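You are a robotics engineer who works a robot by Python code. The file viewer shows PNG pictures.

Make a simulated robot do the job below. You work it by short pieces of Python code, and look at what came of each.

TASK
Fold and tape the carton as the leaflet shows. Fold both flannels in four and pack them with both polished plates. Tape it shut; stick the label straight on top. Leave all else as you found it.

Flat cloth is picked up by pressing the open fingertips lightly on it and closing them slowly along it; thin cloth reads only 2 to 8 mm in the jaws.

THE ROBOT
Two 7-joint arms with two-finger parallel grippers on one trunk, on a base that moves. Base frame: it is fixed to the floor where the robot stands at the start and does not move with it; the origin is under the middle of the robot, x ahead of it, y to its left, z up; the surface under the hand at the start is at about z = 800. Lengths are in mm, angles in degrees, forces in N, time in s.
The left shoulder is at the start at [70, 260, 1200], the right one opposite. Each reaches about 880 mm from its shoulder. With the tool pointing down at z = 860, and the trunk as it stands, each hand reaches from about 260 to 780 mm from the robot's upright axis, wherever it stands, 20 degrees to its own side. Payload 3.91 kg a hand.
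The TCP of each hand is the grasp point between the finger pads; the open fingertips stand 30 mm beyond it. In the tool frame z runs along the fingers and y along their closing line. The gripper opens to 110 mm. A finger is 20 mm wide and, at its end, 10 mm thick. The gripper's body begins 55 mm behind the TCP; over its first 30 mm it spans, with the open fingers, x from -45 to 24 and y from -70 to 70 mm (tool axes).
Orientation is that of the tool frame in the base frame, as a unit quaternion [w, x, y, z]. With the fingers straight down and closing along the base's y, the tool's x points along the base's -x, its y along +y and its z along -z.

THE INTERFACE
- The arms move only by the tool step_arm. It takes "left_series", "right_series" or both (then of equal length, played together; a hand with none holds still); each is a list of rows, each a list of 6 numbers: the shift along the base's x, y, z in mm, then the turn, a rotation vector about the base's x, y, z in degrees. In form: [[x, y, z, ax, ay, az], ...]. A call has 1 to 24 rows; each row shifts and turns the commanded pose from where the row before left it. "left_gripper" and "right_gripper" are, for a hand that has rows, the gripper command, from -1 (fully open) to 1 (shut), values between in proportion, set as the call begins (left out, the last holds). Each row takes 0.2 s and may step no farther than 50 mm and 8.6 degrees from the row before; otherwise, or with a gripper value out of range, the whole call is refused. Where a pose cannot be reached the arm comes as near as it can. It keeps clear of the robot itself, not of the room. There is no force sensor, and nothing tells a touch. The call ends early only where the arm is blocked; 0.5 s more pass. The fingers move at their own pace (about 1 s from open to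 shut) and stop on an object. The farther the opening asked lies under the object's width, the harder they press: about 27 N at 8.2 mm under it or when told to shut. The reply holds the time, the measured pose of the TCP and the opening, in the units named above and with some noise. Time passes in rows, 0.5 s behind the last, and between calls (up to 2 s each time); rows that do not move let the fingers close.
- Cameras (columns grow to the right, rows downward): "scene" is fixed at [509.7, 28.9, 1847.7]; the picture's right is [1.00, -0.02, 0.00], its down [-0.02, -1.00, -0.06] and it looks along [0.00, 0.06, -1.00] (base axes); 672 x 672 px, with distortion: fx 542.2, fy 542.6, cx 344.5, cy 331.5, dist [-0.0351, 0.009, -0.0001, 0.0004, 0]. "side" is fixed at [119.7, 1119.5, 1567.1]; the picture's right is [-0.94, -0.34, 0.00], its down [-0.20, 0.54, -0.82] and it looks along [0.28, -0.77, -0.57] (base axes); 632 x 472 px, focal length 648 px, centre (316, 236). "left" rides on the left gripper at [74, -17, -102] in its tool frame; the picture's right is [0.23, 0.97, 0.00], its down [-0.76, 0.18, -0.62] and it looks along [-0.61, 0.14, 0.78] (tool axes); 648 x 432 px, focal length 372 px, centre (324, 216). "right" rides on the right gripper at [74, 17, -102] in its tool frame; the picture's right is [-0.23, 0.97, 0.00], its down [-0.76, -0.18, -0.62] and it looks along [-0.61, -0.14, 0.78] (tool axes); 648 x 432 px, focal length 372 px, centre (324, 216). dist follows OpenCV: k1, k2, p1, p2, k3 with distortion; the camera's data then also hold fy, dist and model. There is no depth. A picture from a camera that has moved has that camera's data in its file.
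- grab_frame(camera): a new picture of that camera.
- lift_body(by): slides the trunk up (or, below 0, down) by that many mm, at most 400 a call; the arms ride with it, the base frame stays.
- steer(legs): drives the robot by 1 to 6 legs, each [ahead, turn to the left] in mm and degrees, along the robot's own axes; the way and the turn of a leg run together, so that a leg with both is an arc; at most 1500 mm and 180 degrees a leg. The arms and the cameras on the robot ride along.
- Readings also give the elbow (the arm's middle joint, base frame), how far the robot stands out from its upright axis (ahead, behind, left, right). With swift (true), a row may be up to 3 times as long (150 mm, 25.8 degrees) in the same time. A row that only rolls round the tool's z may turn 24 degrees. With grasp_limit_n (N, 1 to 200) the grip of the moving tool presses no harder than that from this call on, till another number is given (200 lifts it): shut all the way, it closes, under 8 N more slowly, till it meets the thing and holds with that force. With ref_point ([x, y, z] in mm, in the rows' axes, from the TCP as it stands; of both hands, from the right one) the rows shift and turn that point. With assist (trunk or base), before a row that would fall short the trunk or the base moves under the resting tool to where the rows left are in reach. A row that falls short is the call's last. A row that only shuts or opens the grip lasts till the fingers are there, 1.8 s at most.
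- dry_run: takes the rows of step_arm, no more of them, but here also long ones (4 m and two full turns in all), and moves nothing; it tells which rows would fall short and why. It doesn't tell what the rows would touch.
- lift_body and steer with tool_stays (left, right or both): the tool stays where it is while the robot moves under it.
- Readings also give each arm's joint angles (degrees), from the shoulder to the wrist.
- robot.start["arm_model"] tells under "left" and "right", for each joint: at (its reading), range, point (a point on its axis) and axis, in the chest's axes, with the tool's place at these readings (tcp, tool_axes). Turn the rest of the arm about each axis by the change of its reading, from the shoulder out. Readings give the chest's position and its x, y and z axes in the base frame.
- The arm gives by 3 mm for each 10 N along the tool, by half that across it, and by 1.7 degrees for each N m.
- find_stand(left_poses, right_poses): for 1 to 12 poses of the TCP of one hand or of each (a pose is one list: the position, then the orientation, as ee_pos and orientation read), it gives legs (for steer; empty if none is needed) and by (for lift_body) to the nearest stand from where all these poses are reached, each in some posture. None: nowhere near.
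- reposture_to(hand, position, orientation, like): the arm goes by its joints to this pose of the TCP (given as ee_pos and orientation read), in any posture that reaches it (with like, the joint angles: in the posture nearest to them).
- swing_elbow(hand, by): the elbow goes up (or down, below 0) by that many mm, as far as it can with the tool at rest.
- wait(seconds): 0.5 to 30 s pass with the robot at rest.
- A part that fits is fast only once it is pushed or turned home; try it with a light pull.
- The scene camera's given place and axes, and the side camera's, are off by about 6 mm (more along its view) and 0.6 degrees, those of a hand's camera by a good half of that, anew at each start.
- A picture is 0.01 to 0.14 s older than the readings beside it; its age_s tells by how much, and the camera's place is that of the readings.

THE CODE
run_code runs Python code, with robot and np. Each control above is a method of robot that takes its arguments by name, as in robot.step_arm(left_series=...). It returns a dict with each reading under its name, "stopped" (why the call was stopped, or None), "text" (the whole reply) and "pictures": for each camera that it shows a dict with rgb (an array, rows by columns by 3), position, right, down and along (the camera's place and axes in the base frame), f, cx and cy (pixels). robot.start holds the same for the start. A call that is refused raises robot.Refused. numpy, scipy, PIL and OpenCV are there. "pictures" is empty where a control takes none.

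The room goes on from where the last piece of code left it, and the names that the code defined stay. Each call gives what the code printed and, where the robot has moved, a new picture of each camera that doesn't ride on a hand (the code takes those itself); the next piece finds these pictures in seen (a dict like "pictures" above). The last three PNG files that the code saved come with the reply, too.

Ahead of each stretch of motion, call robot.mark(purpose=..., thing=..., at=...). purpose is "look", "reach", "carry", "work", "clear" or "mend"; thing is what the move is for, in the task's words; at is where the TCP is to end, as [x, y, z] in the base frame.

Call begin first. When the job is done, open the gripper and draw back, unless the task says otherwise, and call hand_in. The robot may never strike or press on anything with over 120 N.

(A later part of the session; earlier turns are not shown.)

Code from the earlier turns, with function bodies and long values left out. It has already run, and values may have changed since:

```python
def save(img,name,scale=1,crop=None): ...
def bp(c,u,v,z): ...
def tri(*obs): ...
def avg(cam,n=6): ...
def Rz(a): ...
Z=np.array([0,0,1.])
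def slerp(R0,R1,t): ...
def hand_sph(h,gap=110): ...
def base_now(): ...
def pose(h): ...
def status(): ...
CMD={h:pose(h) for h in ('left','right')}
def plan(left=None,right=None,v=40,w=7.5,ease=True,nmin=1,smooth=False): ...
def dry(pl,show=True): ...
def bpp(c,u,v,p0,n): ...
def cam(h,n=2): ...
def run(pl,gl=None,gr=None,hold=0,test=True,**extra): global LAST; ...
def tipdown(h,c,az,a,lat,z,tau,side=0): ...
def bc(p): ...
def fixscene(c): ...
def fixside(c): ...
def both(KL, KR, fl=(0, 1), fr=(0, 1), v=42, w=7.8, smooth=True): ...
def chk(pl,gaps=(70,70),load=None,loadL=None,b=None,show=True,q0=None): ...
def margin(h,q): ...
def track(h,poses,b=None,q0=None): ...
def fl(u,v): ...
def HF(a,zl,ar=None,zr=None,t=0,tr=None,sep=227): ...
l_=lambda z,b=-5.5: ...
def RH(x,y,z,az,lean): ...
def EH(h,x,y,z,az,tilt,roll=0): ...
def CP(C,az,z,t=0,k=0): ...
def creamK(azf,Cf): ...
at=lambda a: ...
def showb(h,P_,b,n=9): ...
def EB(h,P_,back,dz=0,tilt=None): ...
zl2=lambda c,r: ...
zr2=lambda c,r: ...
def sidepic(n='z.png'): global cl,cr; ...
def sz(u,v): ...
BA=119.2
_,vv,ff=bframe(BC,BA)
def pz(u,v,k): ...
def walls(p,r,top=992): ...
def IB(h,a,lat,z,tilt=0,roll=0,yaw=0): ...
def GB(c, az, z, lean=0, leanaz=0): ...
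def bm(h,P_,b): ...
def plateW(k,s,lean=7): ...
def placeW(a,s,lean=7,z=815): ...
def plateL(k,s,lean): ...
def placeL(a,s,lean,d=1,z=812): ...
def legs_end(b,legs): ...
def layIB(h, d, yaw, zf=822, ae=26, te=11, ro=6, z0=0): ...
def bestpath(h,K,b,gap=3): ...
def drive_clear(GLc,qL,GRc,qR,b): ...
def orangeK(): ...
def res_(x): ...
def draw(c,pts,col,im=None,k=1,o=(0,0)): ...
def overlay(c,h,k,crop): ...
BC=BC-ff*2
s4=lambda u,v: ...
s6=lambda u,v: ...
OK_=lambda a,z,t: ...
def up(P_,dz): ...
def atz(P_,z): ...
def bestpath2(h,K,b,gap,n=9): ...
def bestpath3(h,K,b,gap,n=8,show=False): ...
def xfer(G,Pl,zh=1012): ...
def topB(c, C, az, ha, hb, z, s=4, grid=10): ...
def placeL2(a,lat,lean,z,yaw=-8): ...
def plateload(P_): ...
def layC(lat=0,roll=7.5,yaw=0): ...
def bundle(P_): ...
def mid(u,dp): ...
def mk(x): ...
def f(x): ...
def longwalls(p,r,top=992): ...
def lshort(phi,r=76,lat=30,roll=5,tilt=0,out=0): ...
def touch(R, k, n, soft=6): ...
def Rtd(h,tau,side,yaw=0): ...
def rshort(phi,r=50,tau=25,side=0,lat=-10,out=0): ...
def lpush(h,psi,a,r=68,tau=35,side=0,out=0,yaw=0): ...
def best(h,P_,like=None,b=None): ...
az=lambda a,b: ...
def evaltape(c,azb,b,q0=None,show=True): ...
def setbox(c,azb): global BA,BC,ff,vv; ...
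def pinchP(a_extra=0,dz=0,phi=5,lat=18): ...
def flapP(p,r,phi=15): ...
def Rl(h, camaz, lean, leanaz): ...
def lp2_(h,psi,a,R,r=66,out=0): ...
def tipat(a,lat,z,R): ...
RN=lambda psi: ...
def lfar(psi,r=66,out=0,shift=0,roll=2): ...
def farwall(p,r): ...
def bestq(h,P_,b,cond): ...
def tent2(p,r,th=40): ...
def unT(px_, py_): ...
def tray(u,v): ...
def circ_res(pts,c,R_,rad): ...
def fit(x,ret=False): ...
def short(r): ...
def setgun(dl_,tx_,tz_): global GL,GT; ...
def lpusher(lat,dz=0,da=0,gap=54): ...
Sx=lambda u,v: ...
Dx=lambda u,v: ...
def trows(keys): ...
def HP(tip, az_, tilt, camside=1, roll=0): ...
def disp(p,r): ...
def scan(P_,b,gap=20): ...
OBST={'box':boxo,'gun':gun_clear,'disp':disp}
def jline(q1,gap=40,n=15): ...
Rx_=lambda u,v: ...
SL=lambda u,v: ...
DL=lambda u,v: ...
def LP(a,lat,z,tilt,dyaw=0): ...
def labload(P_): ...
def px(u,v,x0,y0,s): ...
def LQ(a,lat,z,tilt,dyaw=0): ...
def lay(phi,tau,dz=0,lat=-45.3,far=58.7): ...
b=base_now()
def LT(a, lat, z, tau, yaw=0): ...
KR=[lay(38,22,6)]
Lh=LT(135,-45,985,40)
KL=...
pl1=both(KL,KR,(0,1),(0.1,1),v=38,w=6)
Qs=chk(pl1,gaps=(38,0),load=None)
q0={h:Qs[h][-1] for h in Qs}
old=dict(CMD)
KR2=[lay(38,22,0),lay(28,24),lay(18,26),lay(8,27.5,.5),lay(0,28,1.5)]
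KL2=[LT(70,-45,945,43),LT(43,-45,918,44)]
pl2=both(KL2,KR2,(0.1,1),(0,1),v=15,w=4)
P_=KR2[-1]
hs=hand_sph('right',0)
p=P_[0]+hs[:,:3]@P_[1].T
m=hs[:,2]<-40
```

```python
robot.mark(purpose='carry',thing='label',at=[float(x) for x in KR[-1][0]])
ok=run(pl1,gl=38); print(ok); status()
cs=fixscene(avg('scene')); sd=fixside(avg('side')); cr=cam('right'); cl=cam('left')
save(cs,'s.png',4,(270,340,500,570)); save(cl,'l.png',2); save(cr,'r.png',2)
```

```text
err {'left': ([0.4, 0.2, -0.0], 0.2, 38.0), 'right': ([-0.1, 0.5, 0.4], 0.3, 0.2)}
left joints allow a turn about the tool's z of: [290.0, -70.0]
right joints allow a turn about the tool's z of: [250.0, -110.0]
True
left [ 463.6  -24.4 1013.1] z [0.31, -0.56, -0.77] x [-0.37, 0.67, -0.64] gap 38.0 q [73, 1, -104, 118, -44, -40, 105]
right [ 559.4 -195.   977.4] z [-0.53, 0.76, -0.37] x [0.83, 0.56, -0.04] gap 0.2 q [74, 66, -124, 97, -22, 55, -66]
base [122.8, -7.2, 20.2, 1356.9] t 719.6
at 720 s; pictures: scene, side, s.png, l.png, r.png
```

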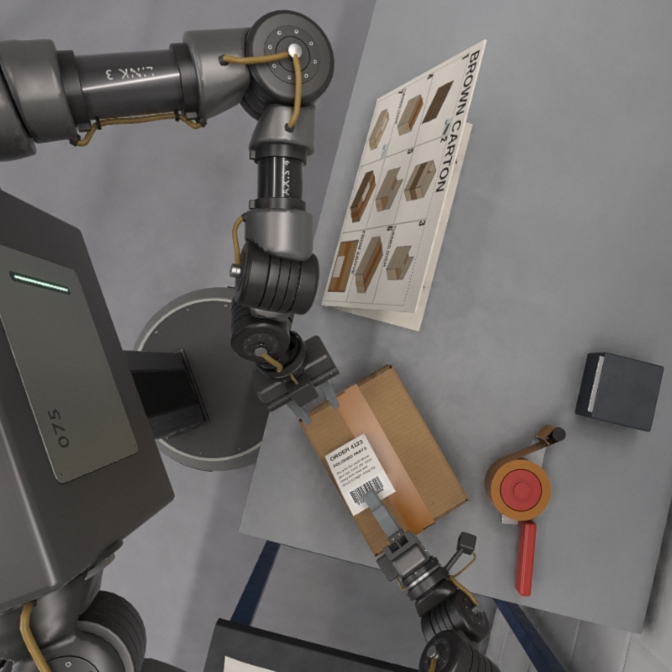

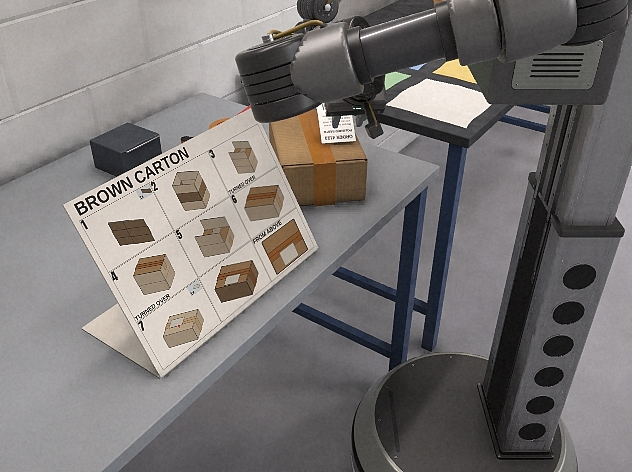

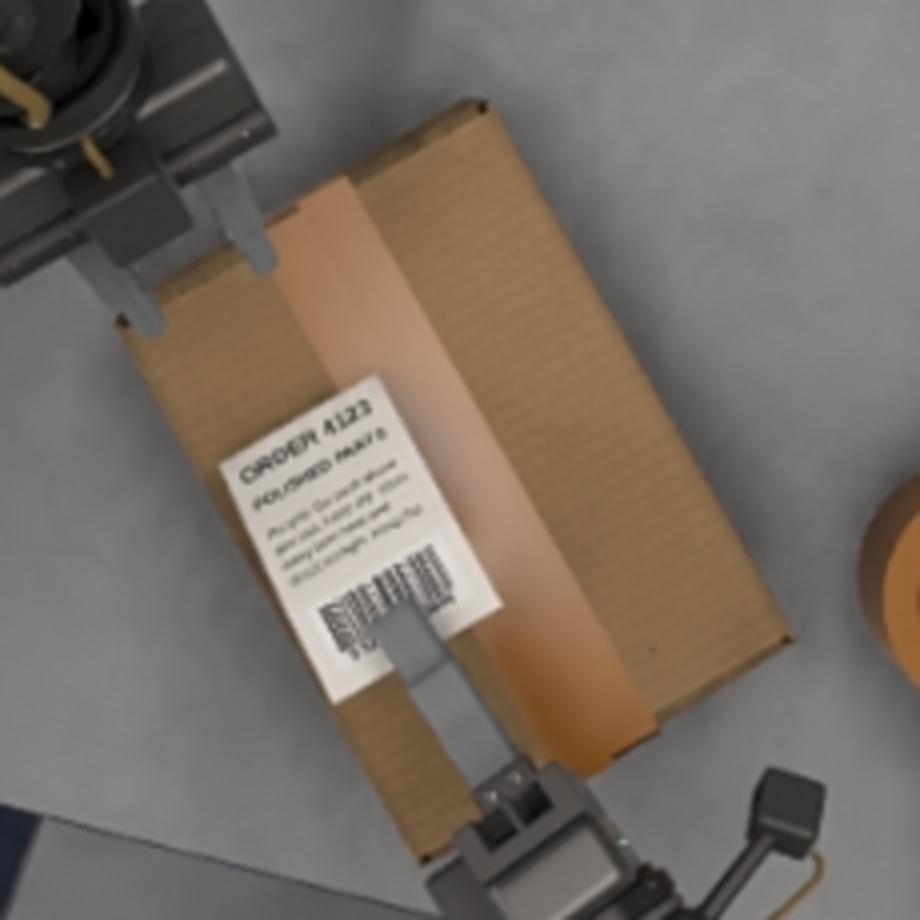

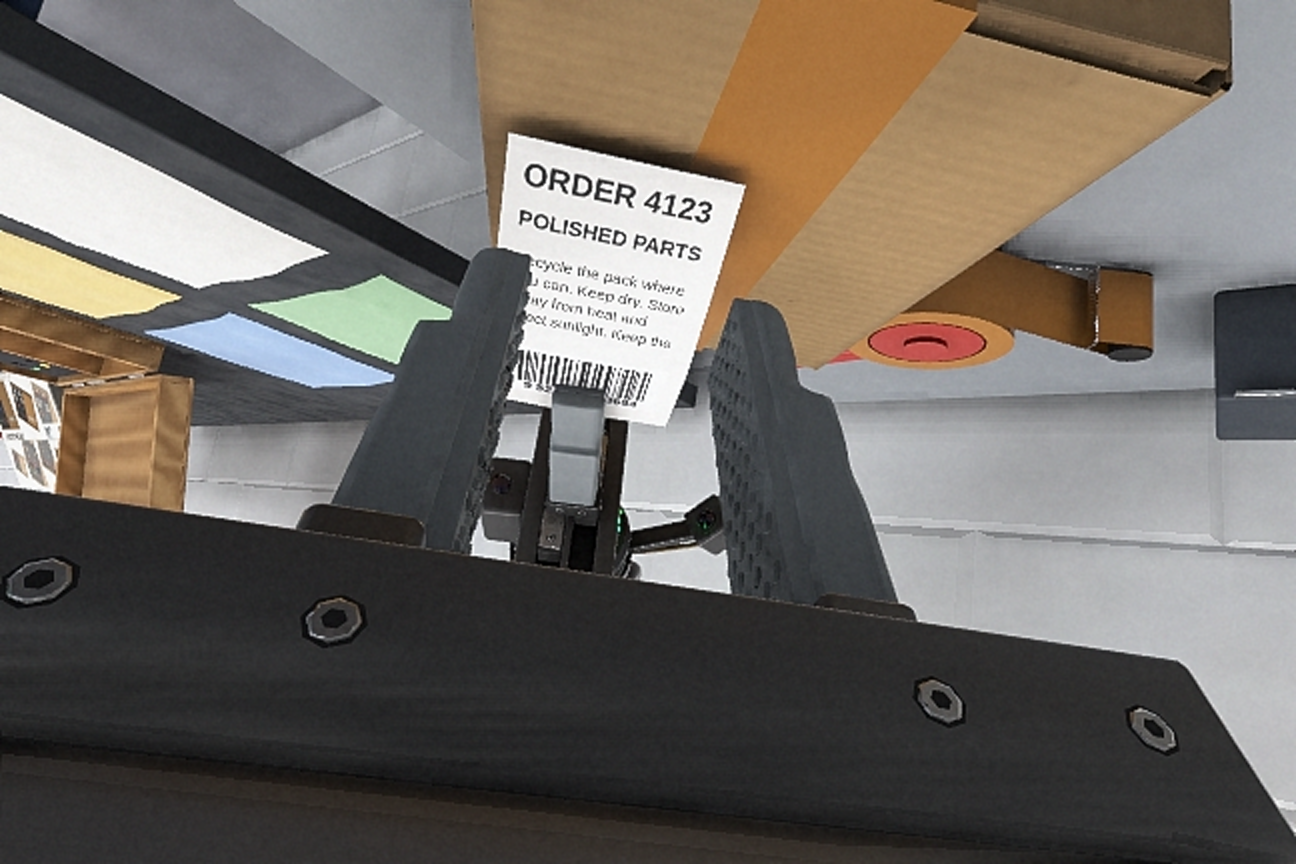

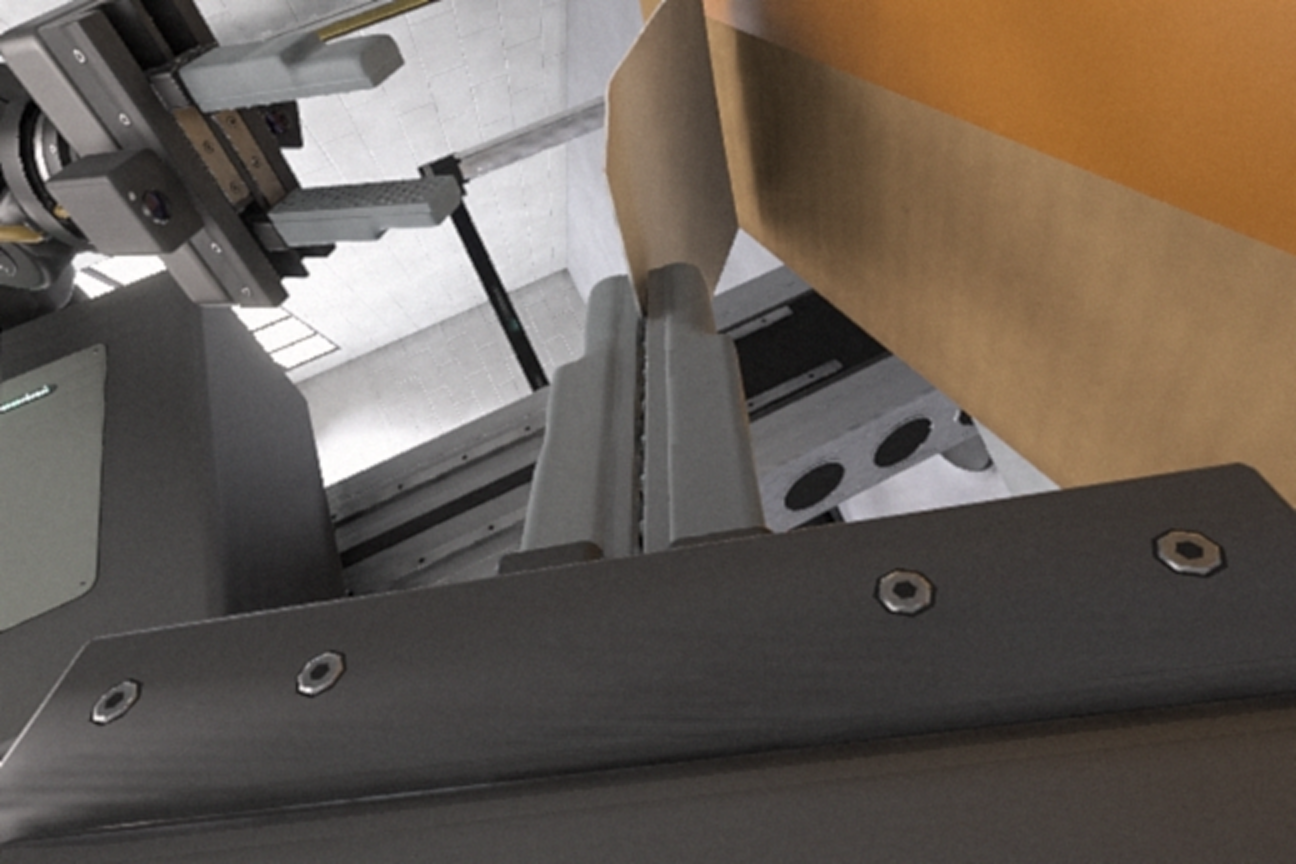

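```python
S_=[(218,464),(376,375),(503,603),(333,705)]; L_=[(509,132),(746,185),(667,427),None]
for s_,l_,z_ in zip(S_,L_,(911,911,972.5,972.5)):
    print('scene',np.round(bc(bp(cs,*px(*s_,270,340,4),z_)),1),end=' ')
    if l_:
        p,e=tri((cs,*px(*s_,270,340,4)),(cl,*px(*l_,0,0,2))); print('tri',np.round(bc(p),1),e,'left',np.round(bc(bp(cl,*px(*l_,0,0,2),z_)),1))
print()
for nm,l_ in dict(edge1=(473,5),edge2=(497,245),tapeN1=(759,2),tapeN2=(697,152),tapeF1=(965,32),tapeF2=(752,293),far1=(1212,97),far2=(880,328)).items():
    print(nm,np.round(bc(bp(cl,*px(*l_,0,0,2),904.5)),1))
```

```text
scene [ 58.4 -81.1 911. ] tri [ 58.4 -81.6 911.2] [0.6, 0.6] left [ 58.1 -82.2 911. ]
scene [ 57.8  -4.7 911. ] tri [ 57.4  -5.4 910. ] [0.8, 0.8] left [ 58.7  -6.5 911. ]
scene [-36.3  -3.3 972.5] tri [-36.6  -4.  971.9] [0.7, 0.7] left [-34.1  -5.2 972.5]
scene [-37.6 -80.9 972.5] 
edge1 [ 99.9 -92.1 904.5]
edge2 [-40.4 -89.5 904.5]
tapeN1 [123.9 -24.5 904.5]
tapeN2 [ 60.3 -24.  904.5]
tapeF1 [130.9  23.5 904.5]
tapeF2 [-35.4  24.9 904.5]
far1 [131.4  89.4 904.5]
far2 [-44.7  91.4 904.5]
at 720 s; pictures: none, as the robot has not moved
```

```python
KR2=[lay(38,22,0),lay(28,25),lay(18,28),lay(8,30.5,.5),lay(0,32,1.0)]
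KL2=[LT(72,-44,948,43),LT(43,-44,916,44)]
pl2=both(KL2,KR2,(0.1,1),(0,1),v=14,w=4)
Q2=chk(pl2,gaps=(38,0))
print(np.round(bc(KR2[-1][0]+30*KR2[-1][1][:,2]),1))
robot.mark(purpose='carry',thing='label',at=[float(x) for x in KR2[-1][0]])
ok=run(pl2); print(ok); status()
cs=fixscene(avg('scene')); cr=cam('right'); cl=cam('left')
save(cs,'s.png',4,(270,340,500,570)); save(cl,'l.png',2); save(cr,'r.png',2)
```

```text
n 11 {'Lbox': (11, 10), 'Rbox': (0, 10)} {'left': (16, [61, -7, -106, 95, -28, -36, 82]), 'right': (24, [72, 64, -122, 94, -27, 46, -69])}
[-35.1 -45.3 916.5]
err {'left': ([0.6, 0.4, -0.3], 0.3, 38.0), 'right': ([0.1, -0.3, -0.2], 0.4, 0.2)}
left joints allow a turn about the tool's z of: [280.0, -130.0]
right joints allow a turn about the tool's z of: [250.0, -110.0]
True
left [ 507.8 -102.8  942.8] z [0.34, -0.61, -0.72] x [-0.35, 0.63, -0.69] gap 38.0 q [63, -7, -108, 96, -27, -35, 84]
right [ 565.5 -206.7  932.1] z [-0.49, 0.69, -0.52] x [0.83, 0.55, -0.06] gap 0.2 q [72, 64, -122, 94, -27, 46, -69]
base [122.9, -7.7, 20.2, 1356.4] t 722.3
at 722 s; pictures: scene, side, s.png, l.png, r.png
```

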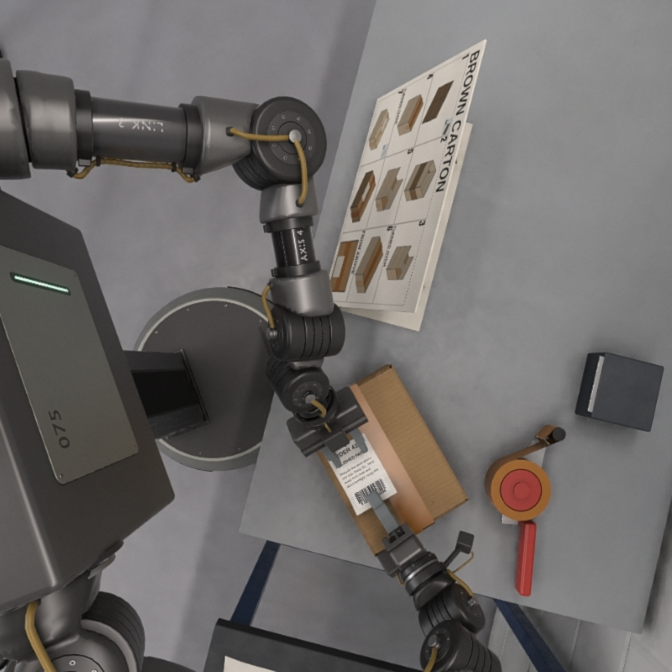

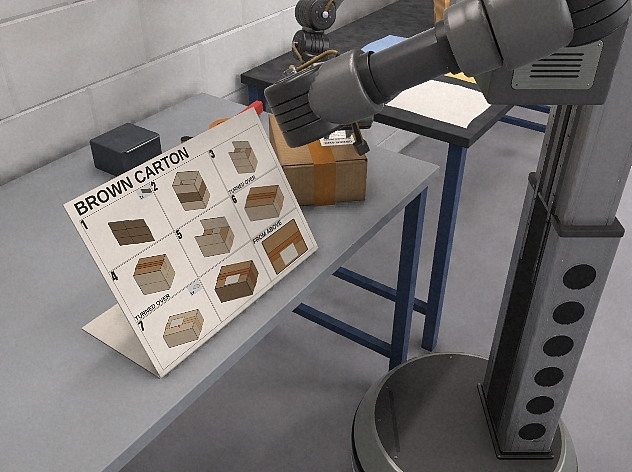

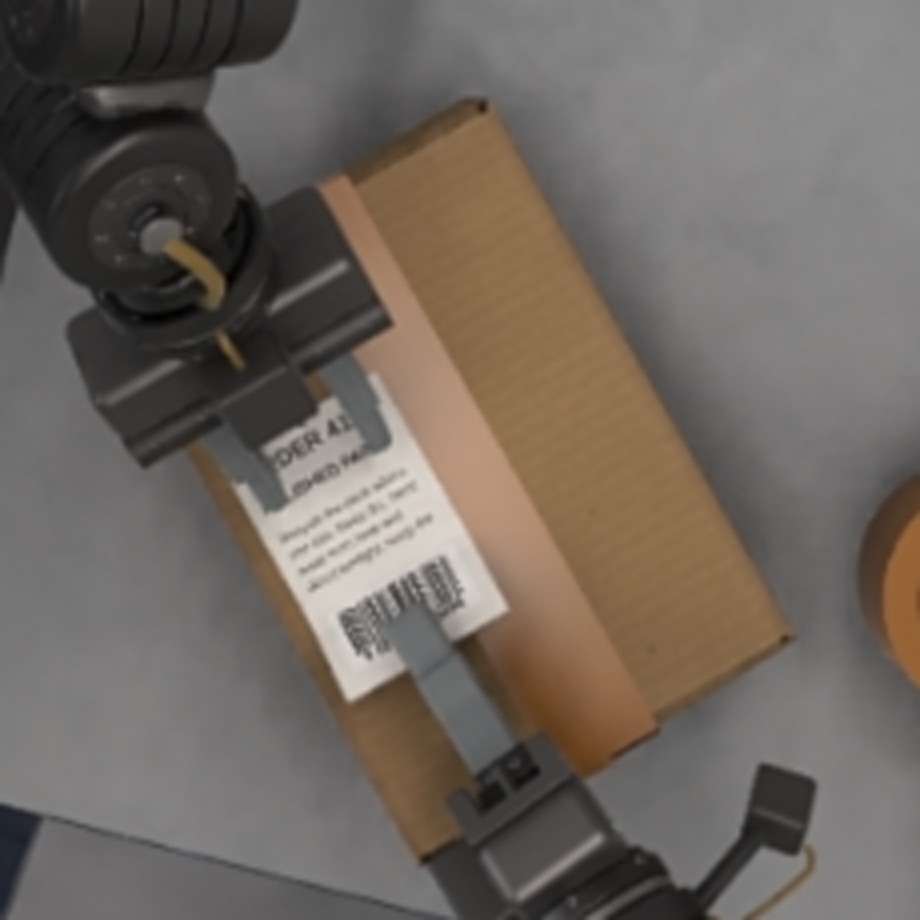

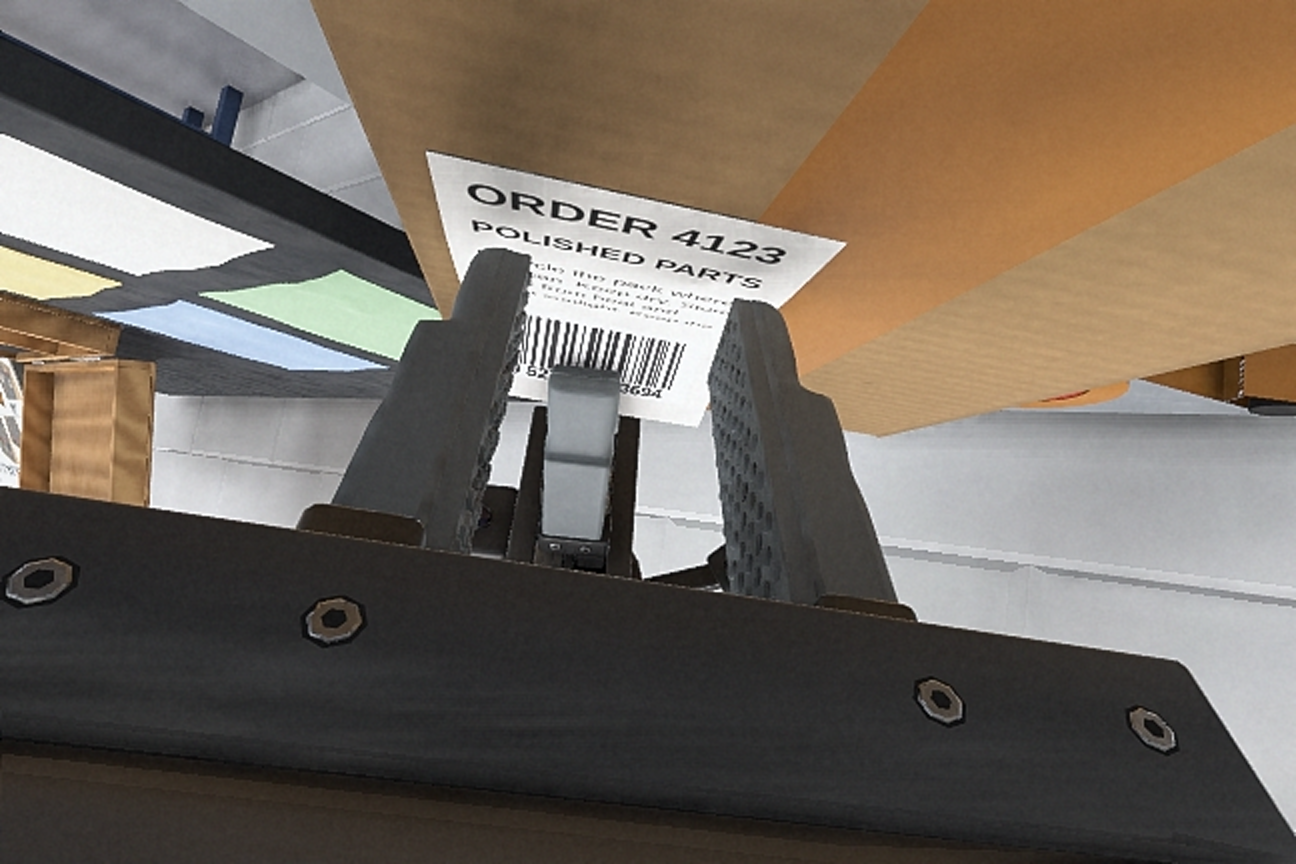

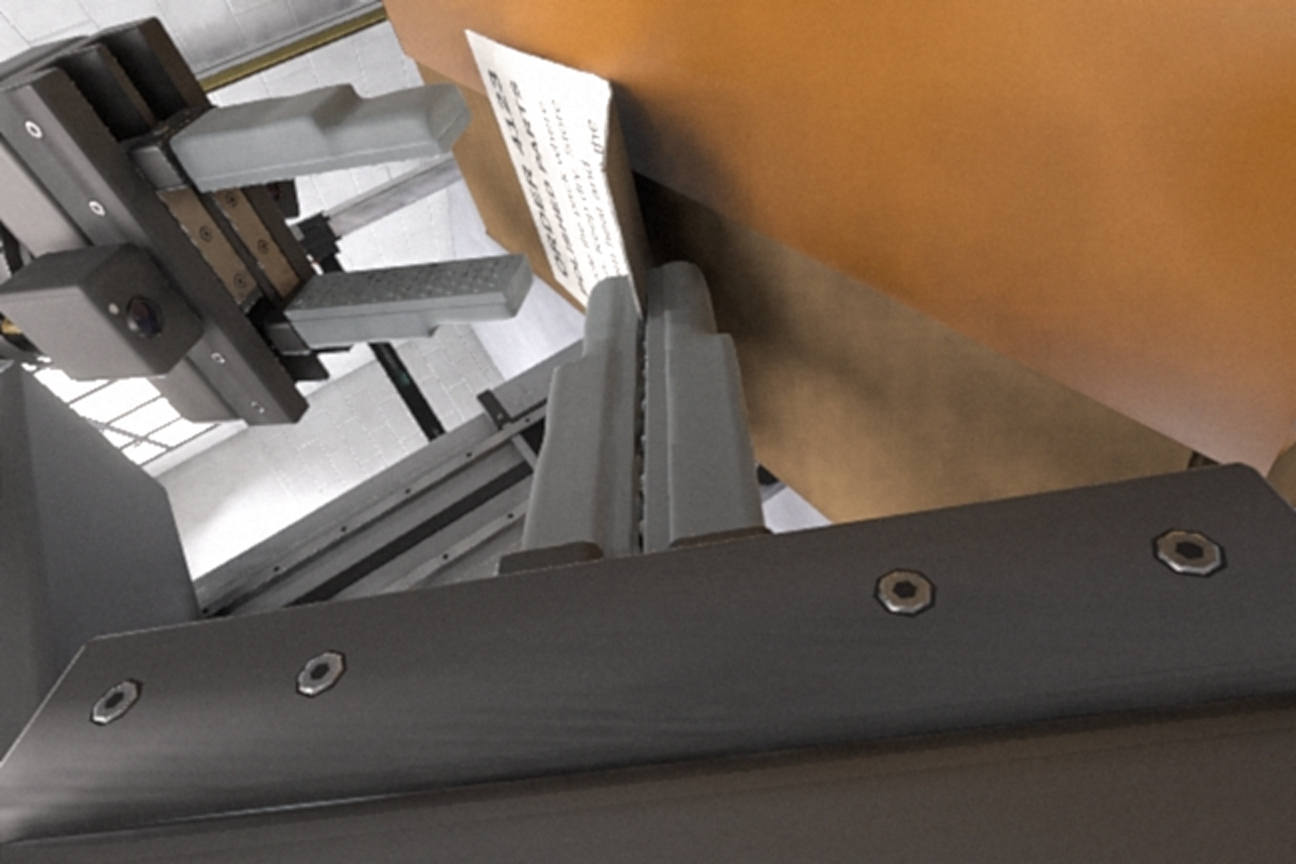

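```python
for nm,s_,z_ in (('farR',(378,372),905),('nearR',(510,608),926),('nearL',(348,703),926),('midL',(240,497),905)):
    print(nm,np.round(bc(bp(cs,*px(*s_,270,340,4),z_)),1))
for nm,l_ in dict(farL=(426,151),farR=(846,243),sideL=(460,280),sideR=(781,308),edge1=(312,2),edge2=(436,310),tapeN1=(926,2),tapeN2=(760,221),tapeF1=(1294,127),tapeF2=(802,368)).items():
    print(nm,np.round(bc(bp(cl,*px(*l_,0,0,2),905)),1))
for nm,l_ in dict(farR=(466,30),hingeR=(610,82),tapeN1=(418,62),tapeN2=(1268,478),tapeN3=(640,172)).items():
    print('r',nm,np.round(bc(bp(cr,*px(*l_,0,0,2),905)),1))
```

```text
farR [ 57.7  -3.5 905. ]
nearR [-50.9  -3.6 926. ]
nearL [-51.4 -81.  926. ]
midL [ 41.  -80.5 905. ]
farL [ 58.3 -82.3 905. ]
farR [ 58.8  -7.6 905. ]
sideL [-10.1 -82.3 905. ]
sideR [ 18.1  -5.4 905. ]
edge1 [ 91.3 -91.9 905. ]
edge2 [-45.1 -92.3 905. ]
tapeN1 [116.4 -25.  905. ]
tapeN2 [ 59.9 -24.3 905. ]
tapeF1 [113.1  23.  905. ]
tapeF2 [-30.4  18.7 905. ]
r farR [ 52.6  -7.4 905. ]
r hingeR [-20.1  -7.4 905. ]
r tapeN1 [113.5 -24.7 905. ]
r tapeN2 [-135.2  -23.5  905. ]
r tapeN3 [-23.1 -24.3 905. ]
at 722 s; pictures: none, as the robot has not moved
```

```python
P1=LT(42,-44,901.5,44)
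pl={'left':[LT(42.6,-44,910,44),LT(42.2,-44,905,44),LT(42,-44,902.5,44),P1]}
robot.mark(purpose='work',thing='label',at=[float(x) for x in P1[0]])
ok=run(pl,hold=1); print(ok)
p0,R0=CMD['right']; nrm=R0[:,1]*np.sign(R0[2,1]); zt_=R0[:,2]
seq=[(p0+nrm*1.5,R0),(p0+nrm*3.5,R0),(p0+nrm*4-zt_*2,R0),(p0+nrm*4-zt_*10,R0),(p0+nrm*4-zt_*22,R0),(p0+nrm*5-zt_*36,R0),(p0+nrm*7-zt_*48,R0)]
pl={'right':seq}; chk(pl,gaps=(38,8))
if ok:
    robot.mark(purpose='clear',thing='label',at=[float(x) for x in seq[-1][0]])
    ok=run(pl,gr=8); print(ok)
status()
cs=fixscene(avg('scene')); cr=cam('right'); cl=cam('left')
save(cs,'s.png',4,(270,340,500,570)); save(cl,'l.png',2); save(cr,'r.png',2)
```

```text
err {'left': ([0.3, 0.4, 5.2], 0.4, 37.8)}
left joints allow a turn about the tool's z of: [280.0, -130.0]
True
n 7 {'Lbox': (2, 6), 'Rbox': (-3, 0)} {'right': (25, [77, 67, -122, 92, -35, 51, -73])}
err {'right': ([0.4, 0.6, 0.3], 0.2, 8.2)}
right joints allow a turn about the tool's z of: [260.0, -100.0]
True
left [ 507.9 -103.5  933.2] z [0.34, -0.61, -0.71] x [-0.34, 0.63, -0.7] gap 38.0 q [61, -7, -109, 94, -25, -35, 82]
right [ 587.8 -235.7  963.8] z [-0.49, 0.69, -0.53] x [0.83, 0.55, -0.05] gap 8.2 q [78, 67, -124, 92, -34, 51, -73]
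base [122.0, -6.7, 20.2, 1356.4] t 725.9
at 726 s; pictures: scene, side, s.png, l.png, r.png
```

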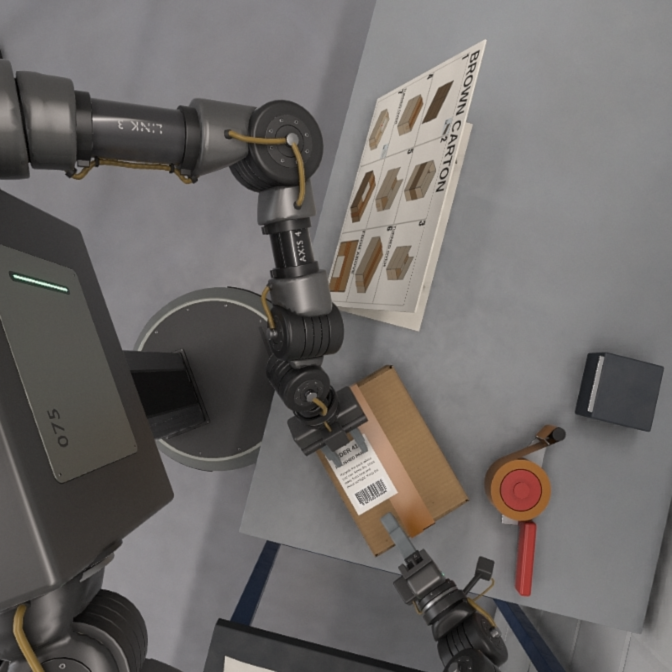

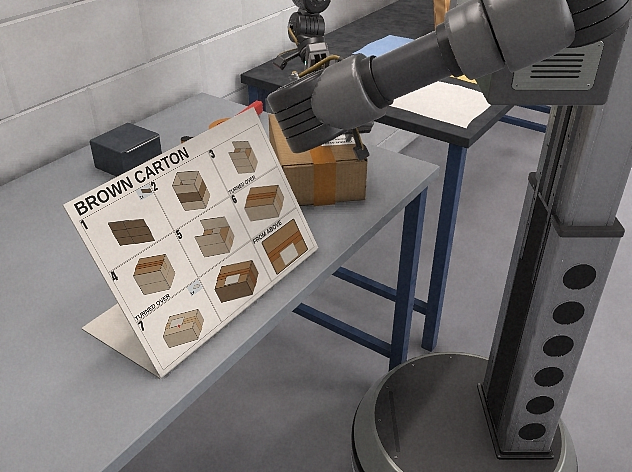

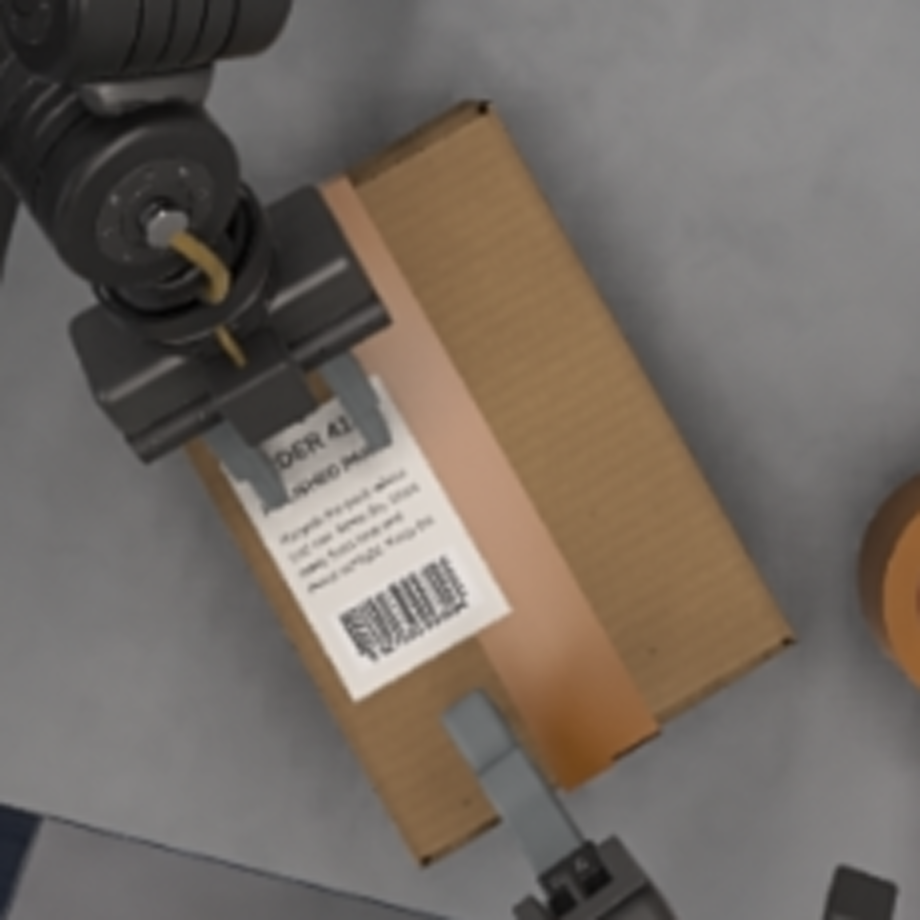

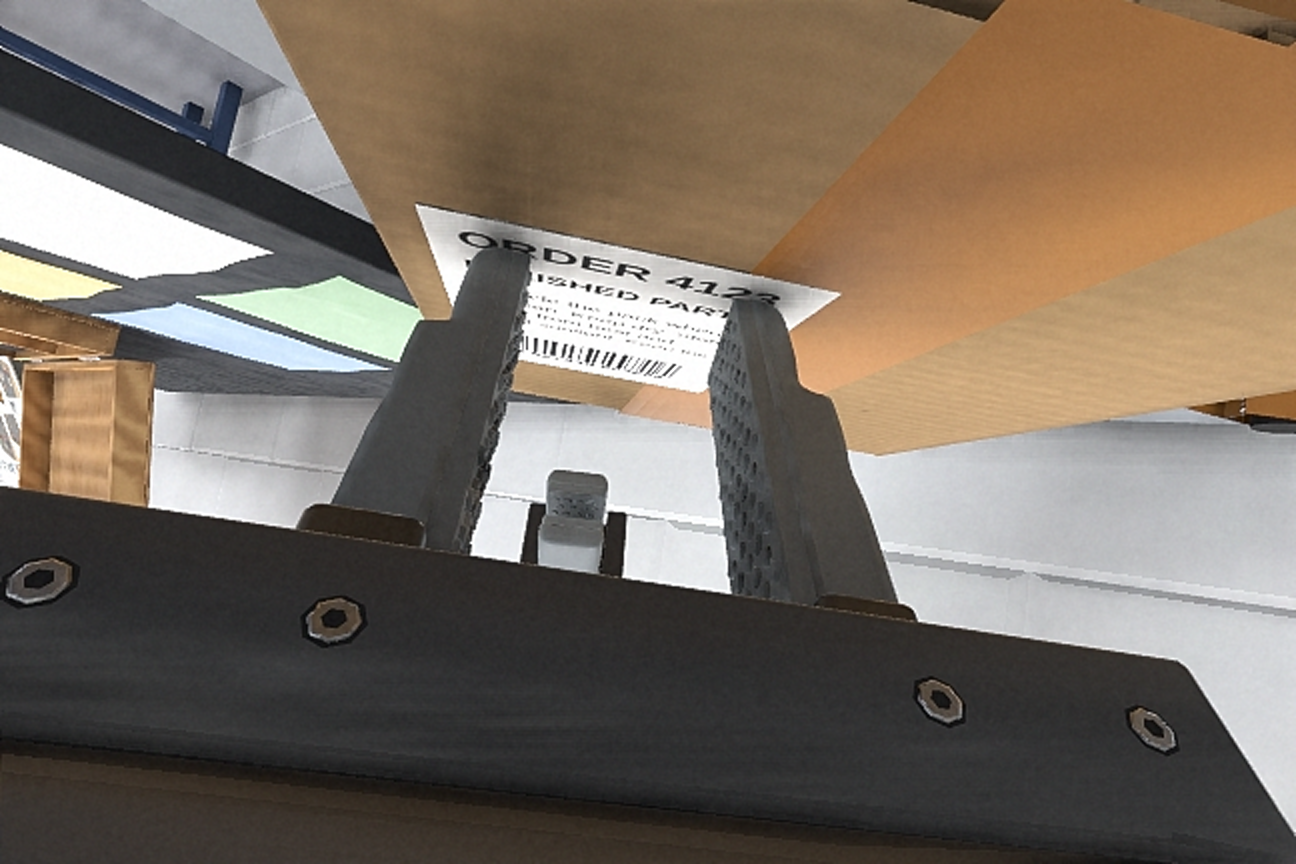

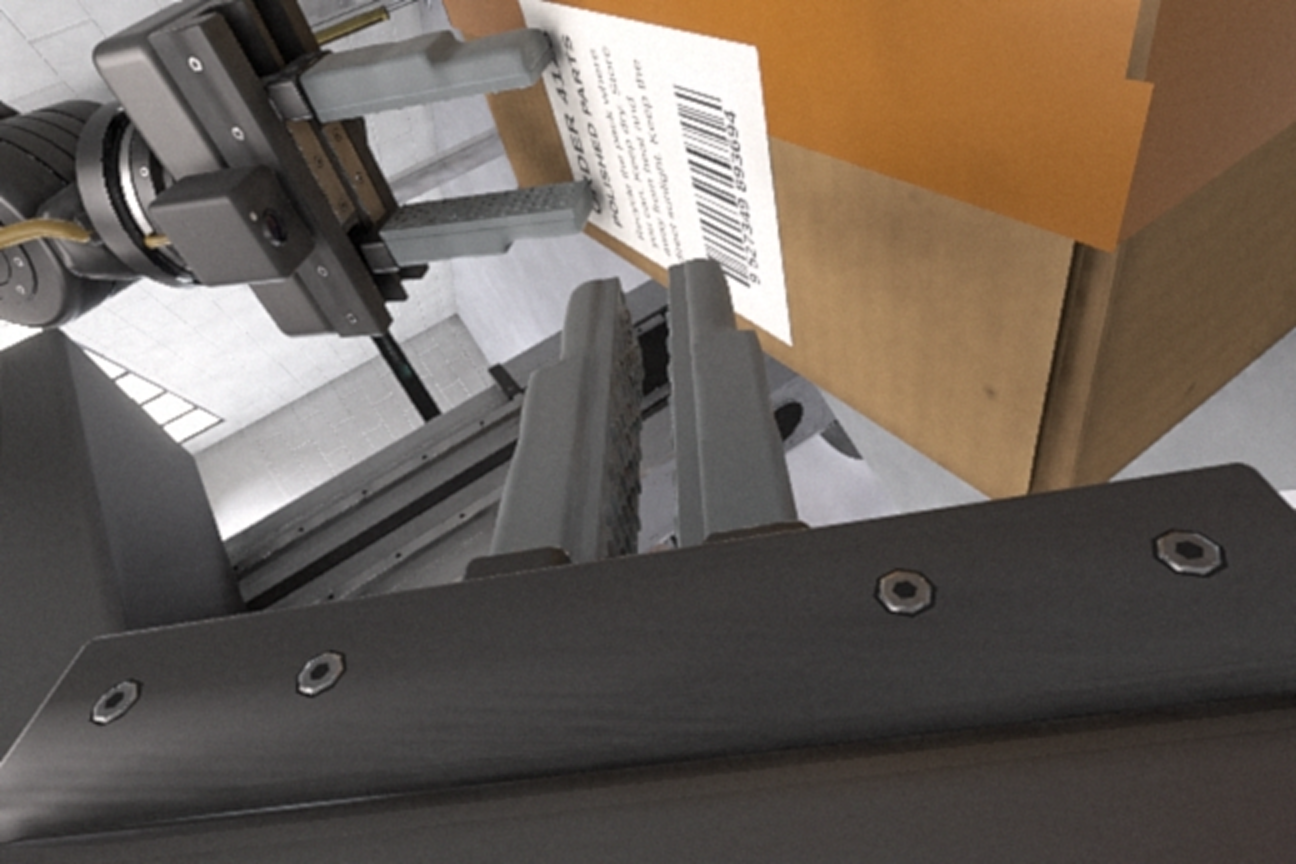

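```python
zp=903.2
def dab(a0,a1):
    return [LT(a0-1,-44,911,44),LT(a0+(a1-a0)*.5,-44,916,44),LT(a1+1,-44,912,44),LT(a1,-44,907,44),LT(a1,-44,zp,44),LT(a1,-44,zp,44),LT(a1,-44,zp,44)]
seqL=dab(42,1)+dab(1,-39)
p0,R0=CMD['right']
Rend=LQ(-175,-40,1010,36)
KR=[Rend]
plr=plan(right=KR,v=14,w=3)['right']; print(len(plr))
seqR=plr+[plr[-1]]*(len(seqL)-len(plr))
pl={'left':seqL,'right':seqR}
Q=chk(pl,gaps=(38,70))
print(short(dry(pl,False)))
robot.mark(purpose='work',thing='label',at=[float(x) for x in seqL[-1][0]])
ok=run(pl,gr=70); print(ok)
status()
cs=fixscene(avg('scene')); cr=cam('right'); cl=cam('left')
save(cs,'s.png',4,(270,340,500,570)); save(cl,'l.png',2); save(cr,'r.png',2)
```

```text
10
n 14 {'Lbox': (-2, 4), 'Rbox': (5, 0)} {'left': (4, [58, -19, -104, 75, -28, -28, 78]), 'right': (15, [94, 69, -131, 80, -59, 62, -93])}
OK
err {'left': ([0.5, -0.2, 3.0], 0.4, 37.8), 'right': ([-0.4, 0.2, 0.5], 0.1, 69.5)}
left joints allow a turn about the tool's z of: [260.0, -60.0]
right joints allow a turn about the tool's z of: [270.0, -80.0]
True
left [ 546.9 -175.4  933.3] z [0.34, -0.61, -0.72] x [-0.34, 0.63, -0.7] gap 37.8 q [60, -19, -107, 76, -27, -28, 81]
right [ 636.1 -325.5 1028. ] z [-0.48, 0.66, -0.58] x [0.83, 0.55, -0.06] gap 69.5 q [90, 70, -124, 79, -64, 60, -95]
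base [122.3, -7.1, 20.2, 1356.4] t 729.6
at 730 s; pictures: scene, side, s.png, l.png, r.png
```

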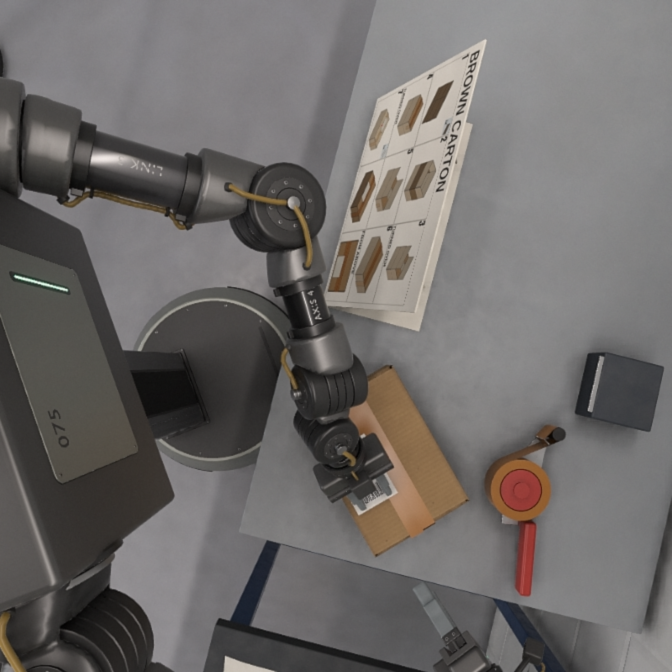

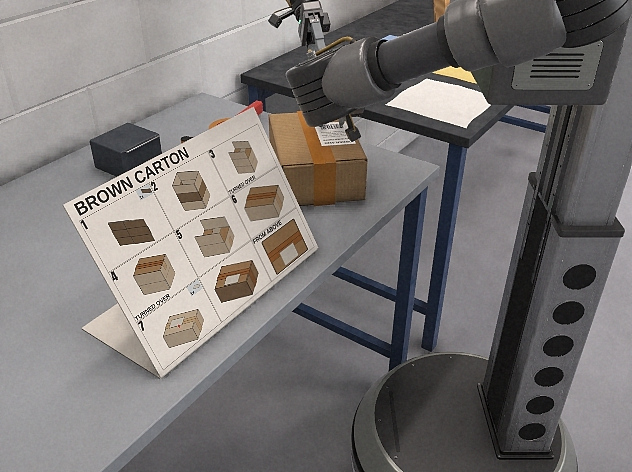

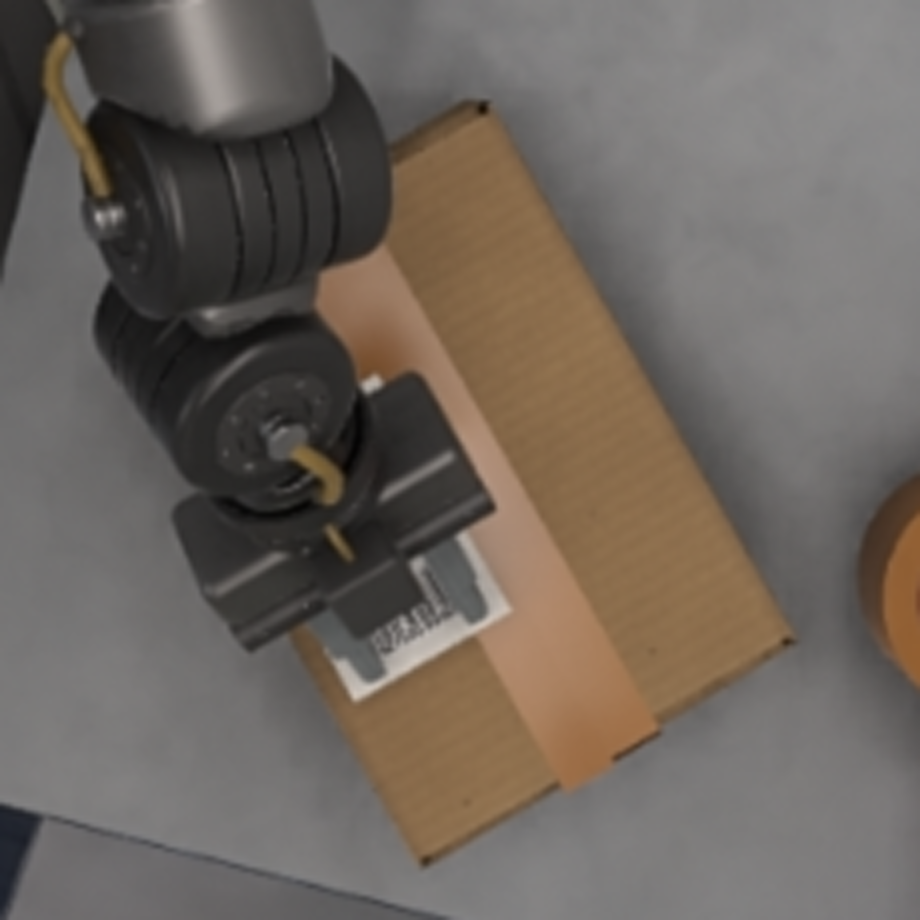

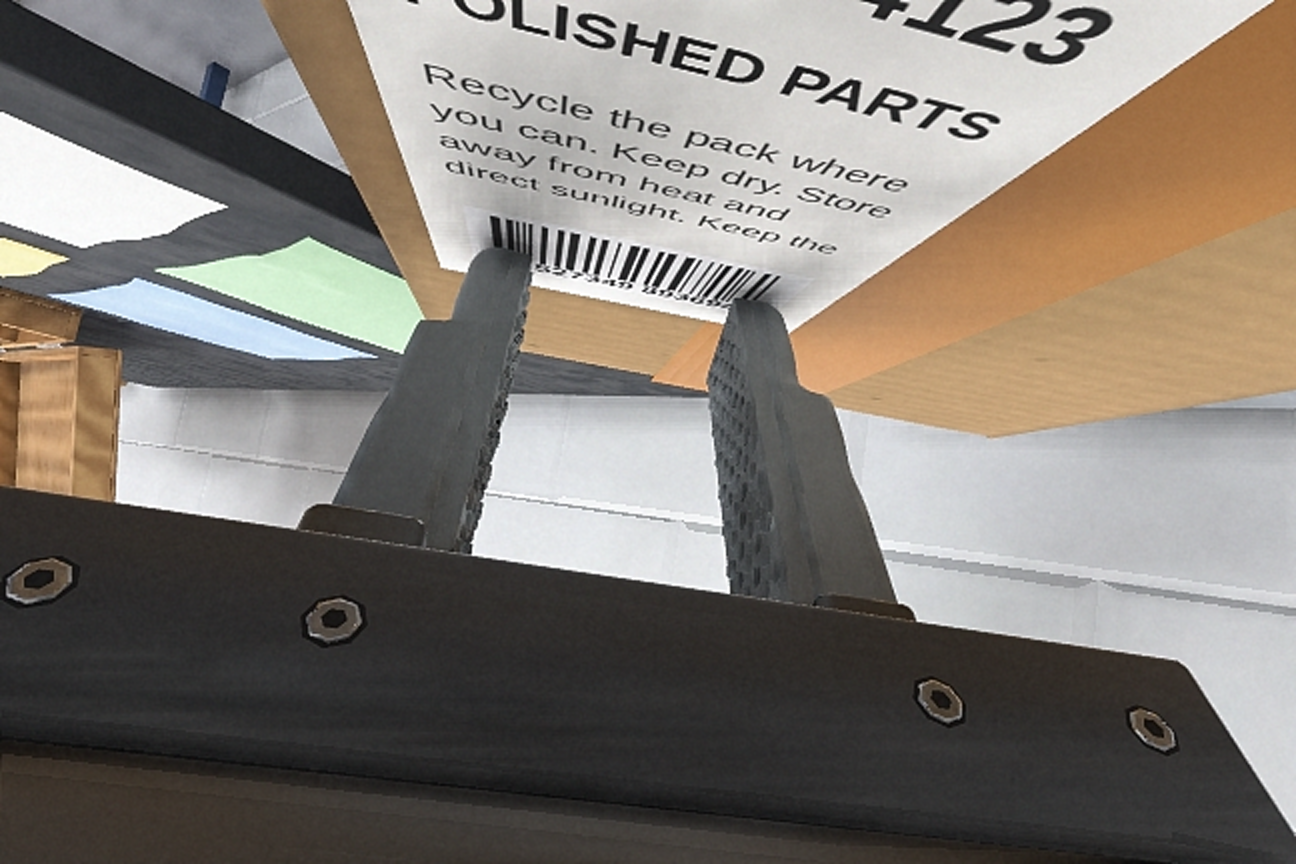

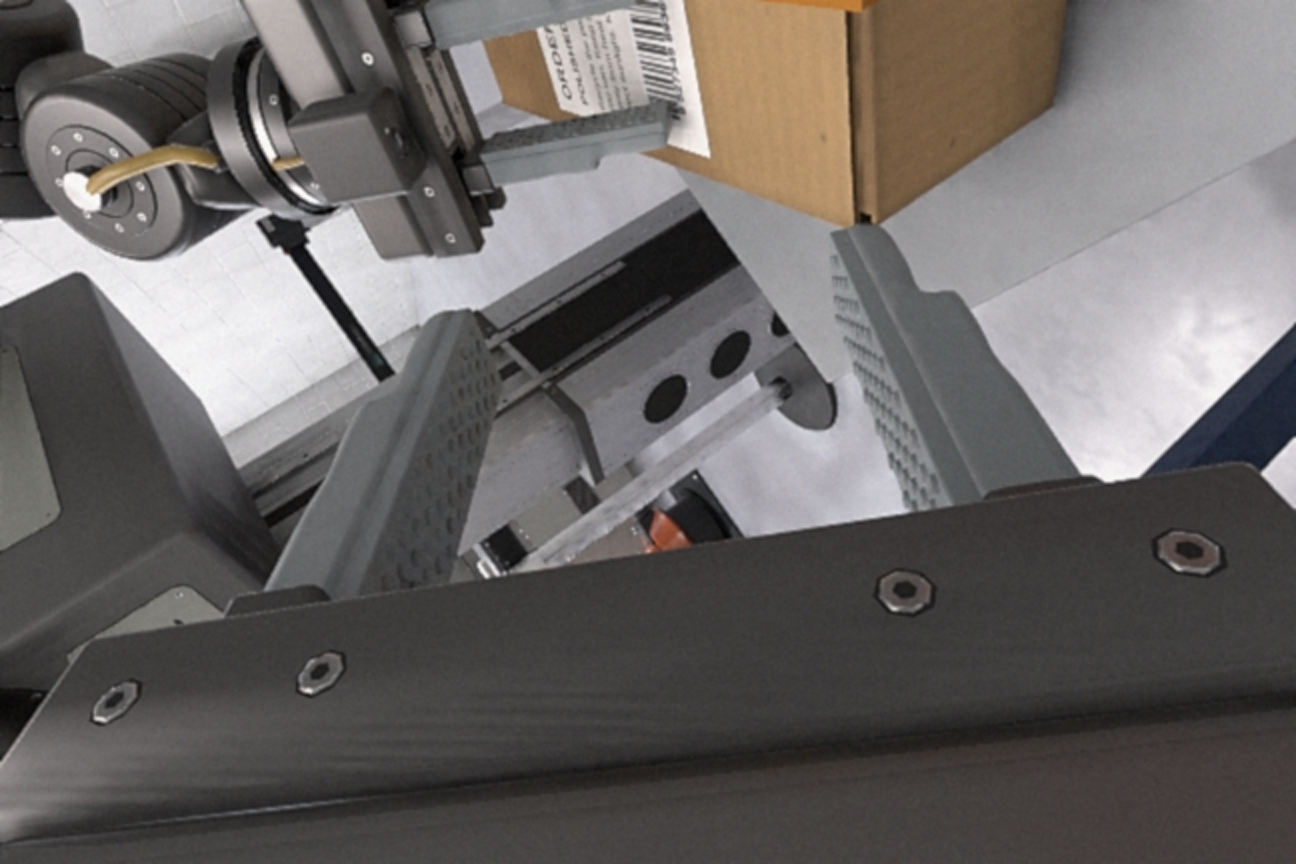

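```python
KL=[LT(-33,-44,925,44),LT(30,-48,1000,42),LT(150,-60,1075,36)]
KR=[LQ(-205,35,1045,40)]
pl=both(KL,KR,(0,1),(0,1),v=36,w=6)
Q=chk(pl,gaps=(110,110))
print(short(dry(pl,False)))
# where the tape on the -vv wall ran in the earlier right picture
P_=pose('right'); T=seq[-1]
c2=dict(cr); Rr=T[1]@P_[1].T
c2['position']=T[0]+Rr@(np.array(cr['position'])-P_[0])
for k in ('right','down','along'): c2[k]=Rr@np.array(cr[k])
for u,v in ((1115,248),(1296,125),(1076,241)): print(np.round(bc(bpp(c2,*px(u,v,0,0,2),BC+ff*(-23.5),ff)),1))
```

```text
n 9 {'Lbox': (12, 0)} {'left': (5, [83, -5, -90, 128, -69, -32, 133]), 'right': (11, [97, 55, -136, 60, -71, 72, -103])}
OK
[-137.   -23.5  905.3]
[-137.6  -23.5  862.9]
[-132.   -23.5  906.7]
at 730 s; pictures: scene, side
```

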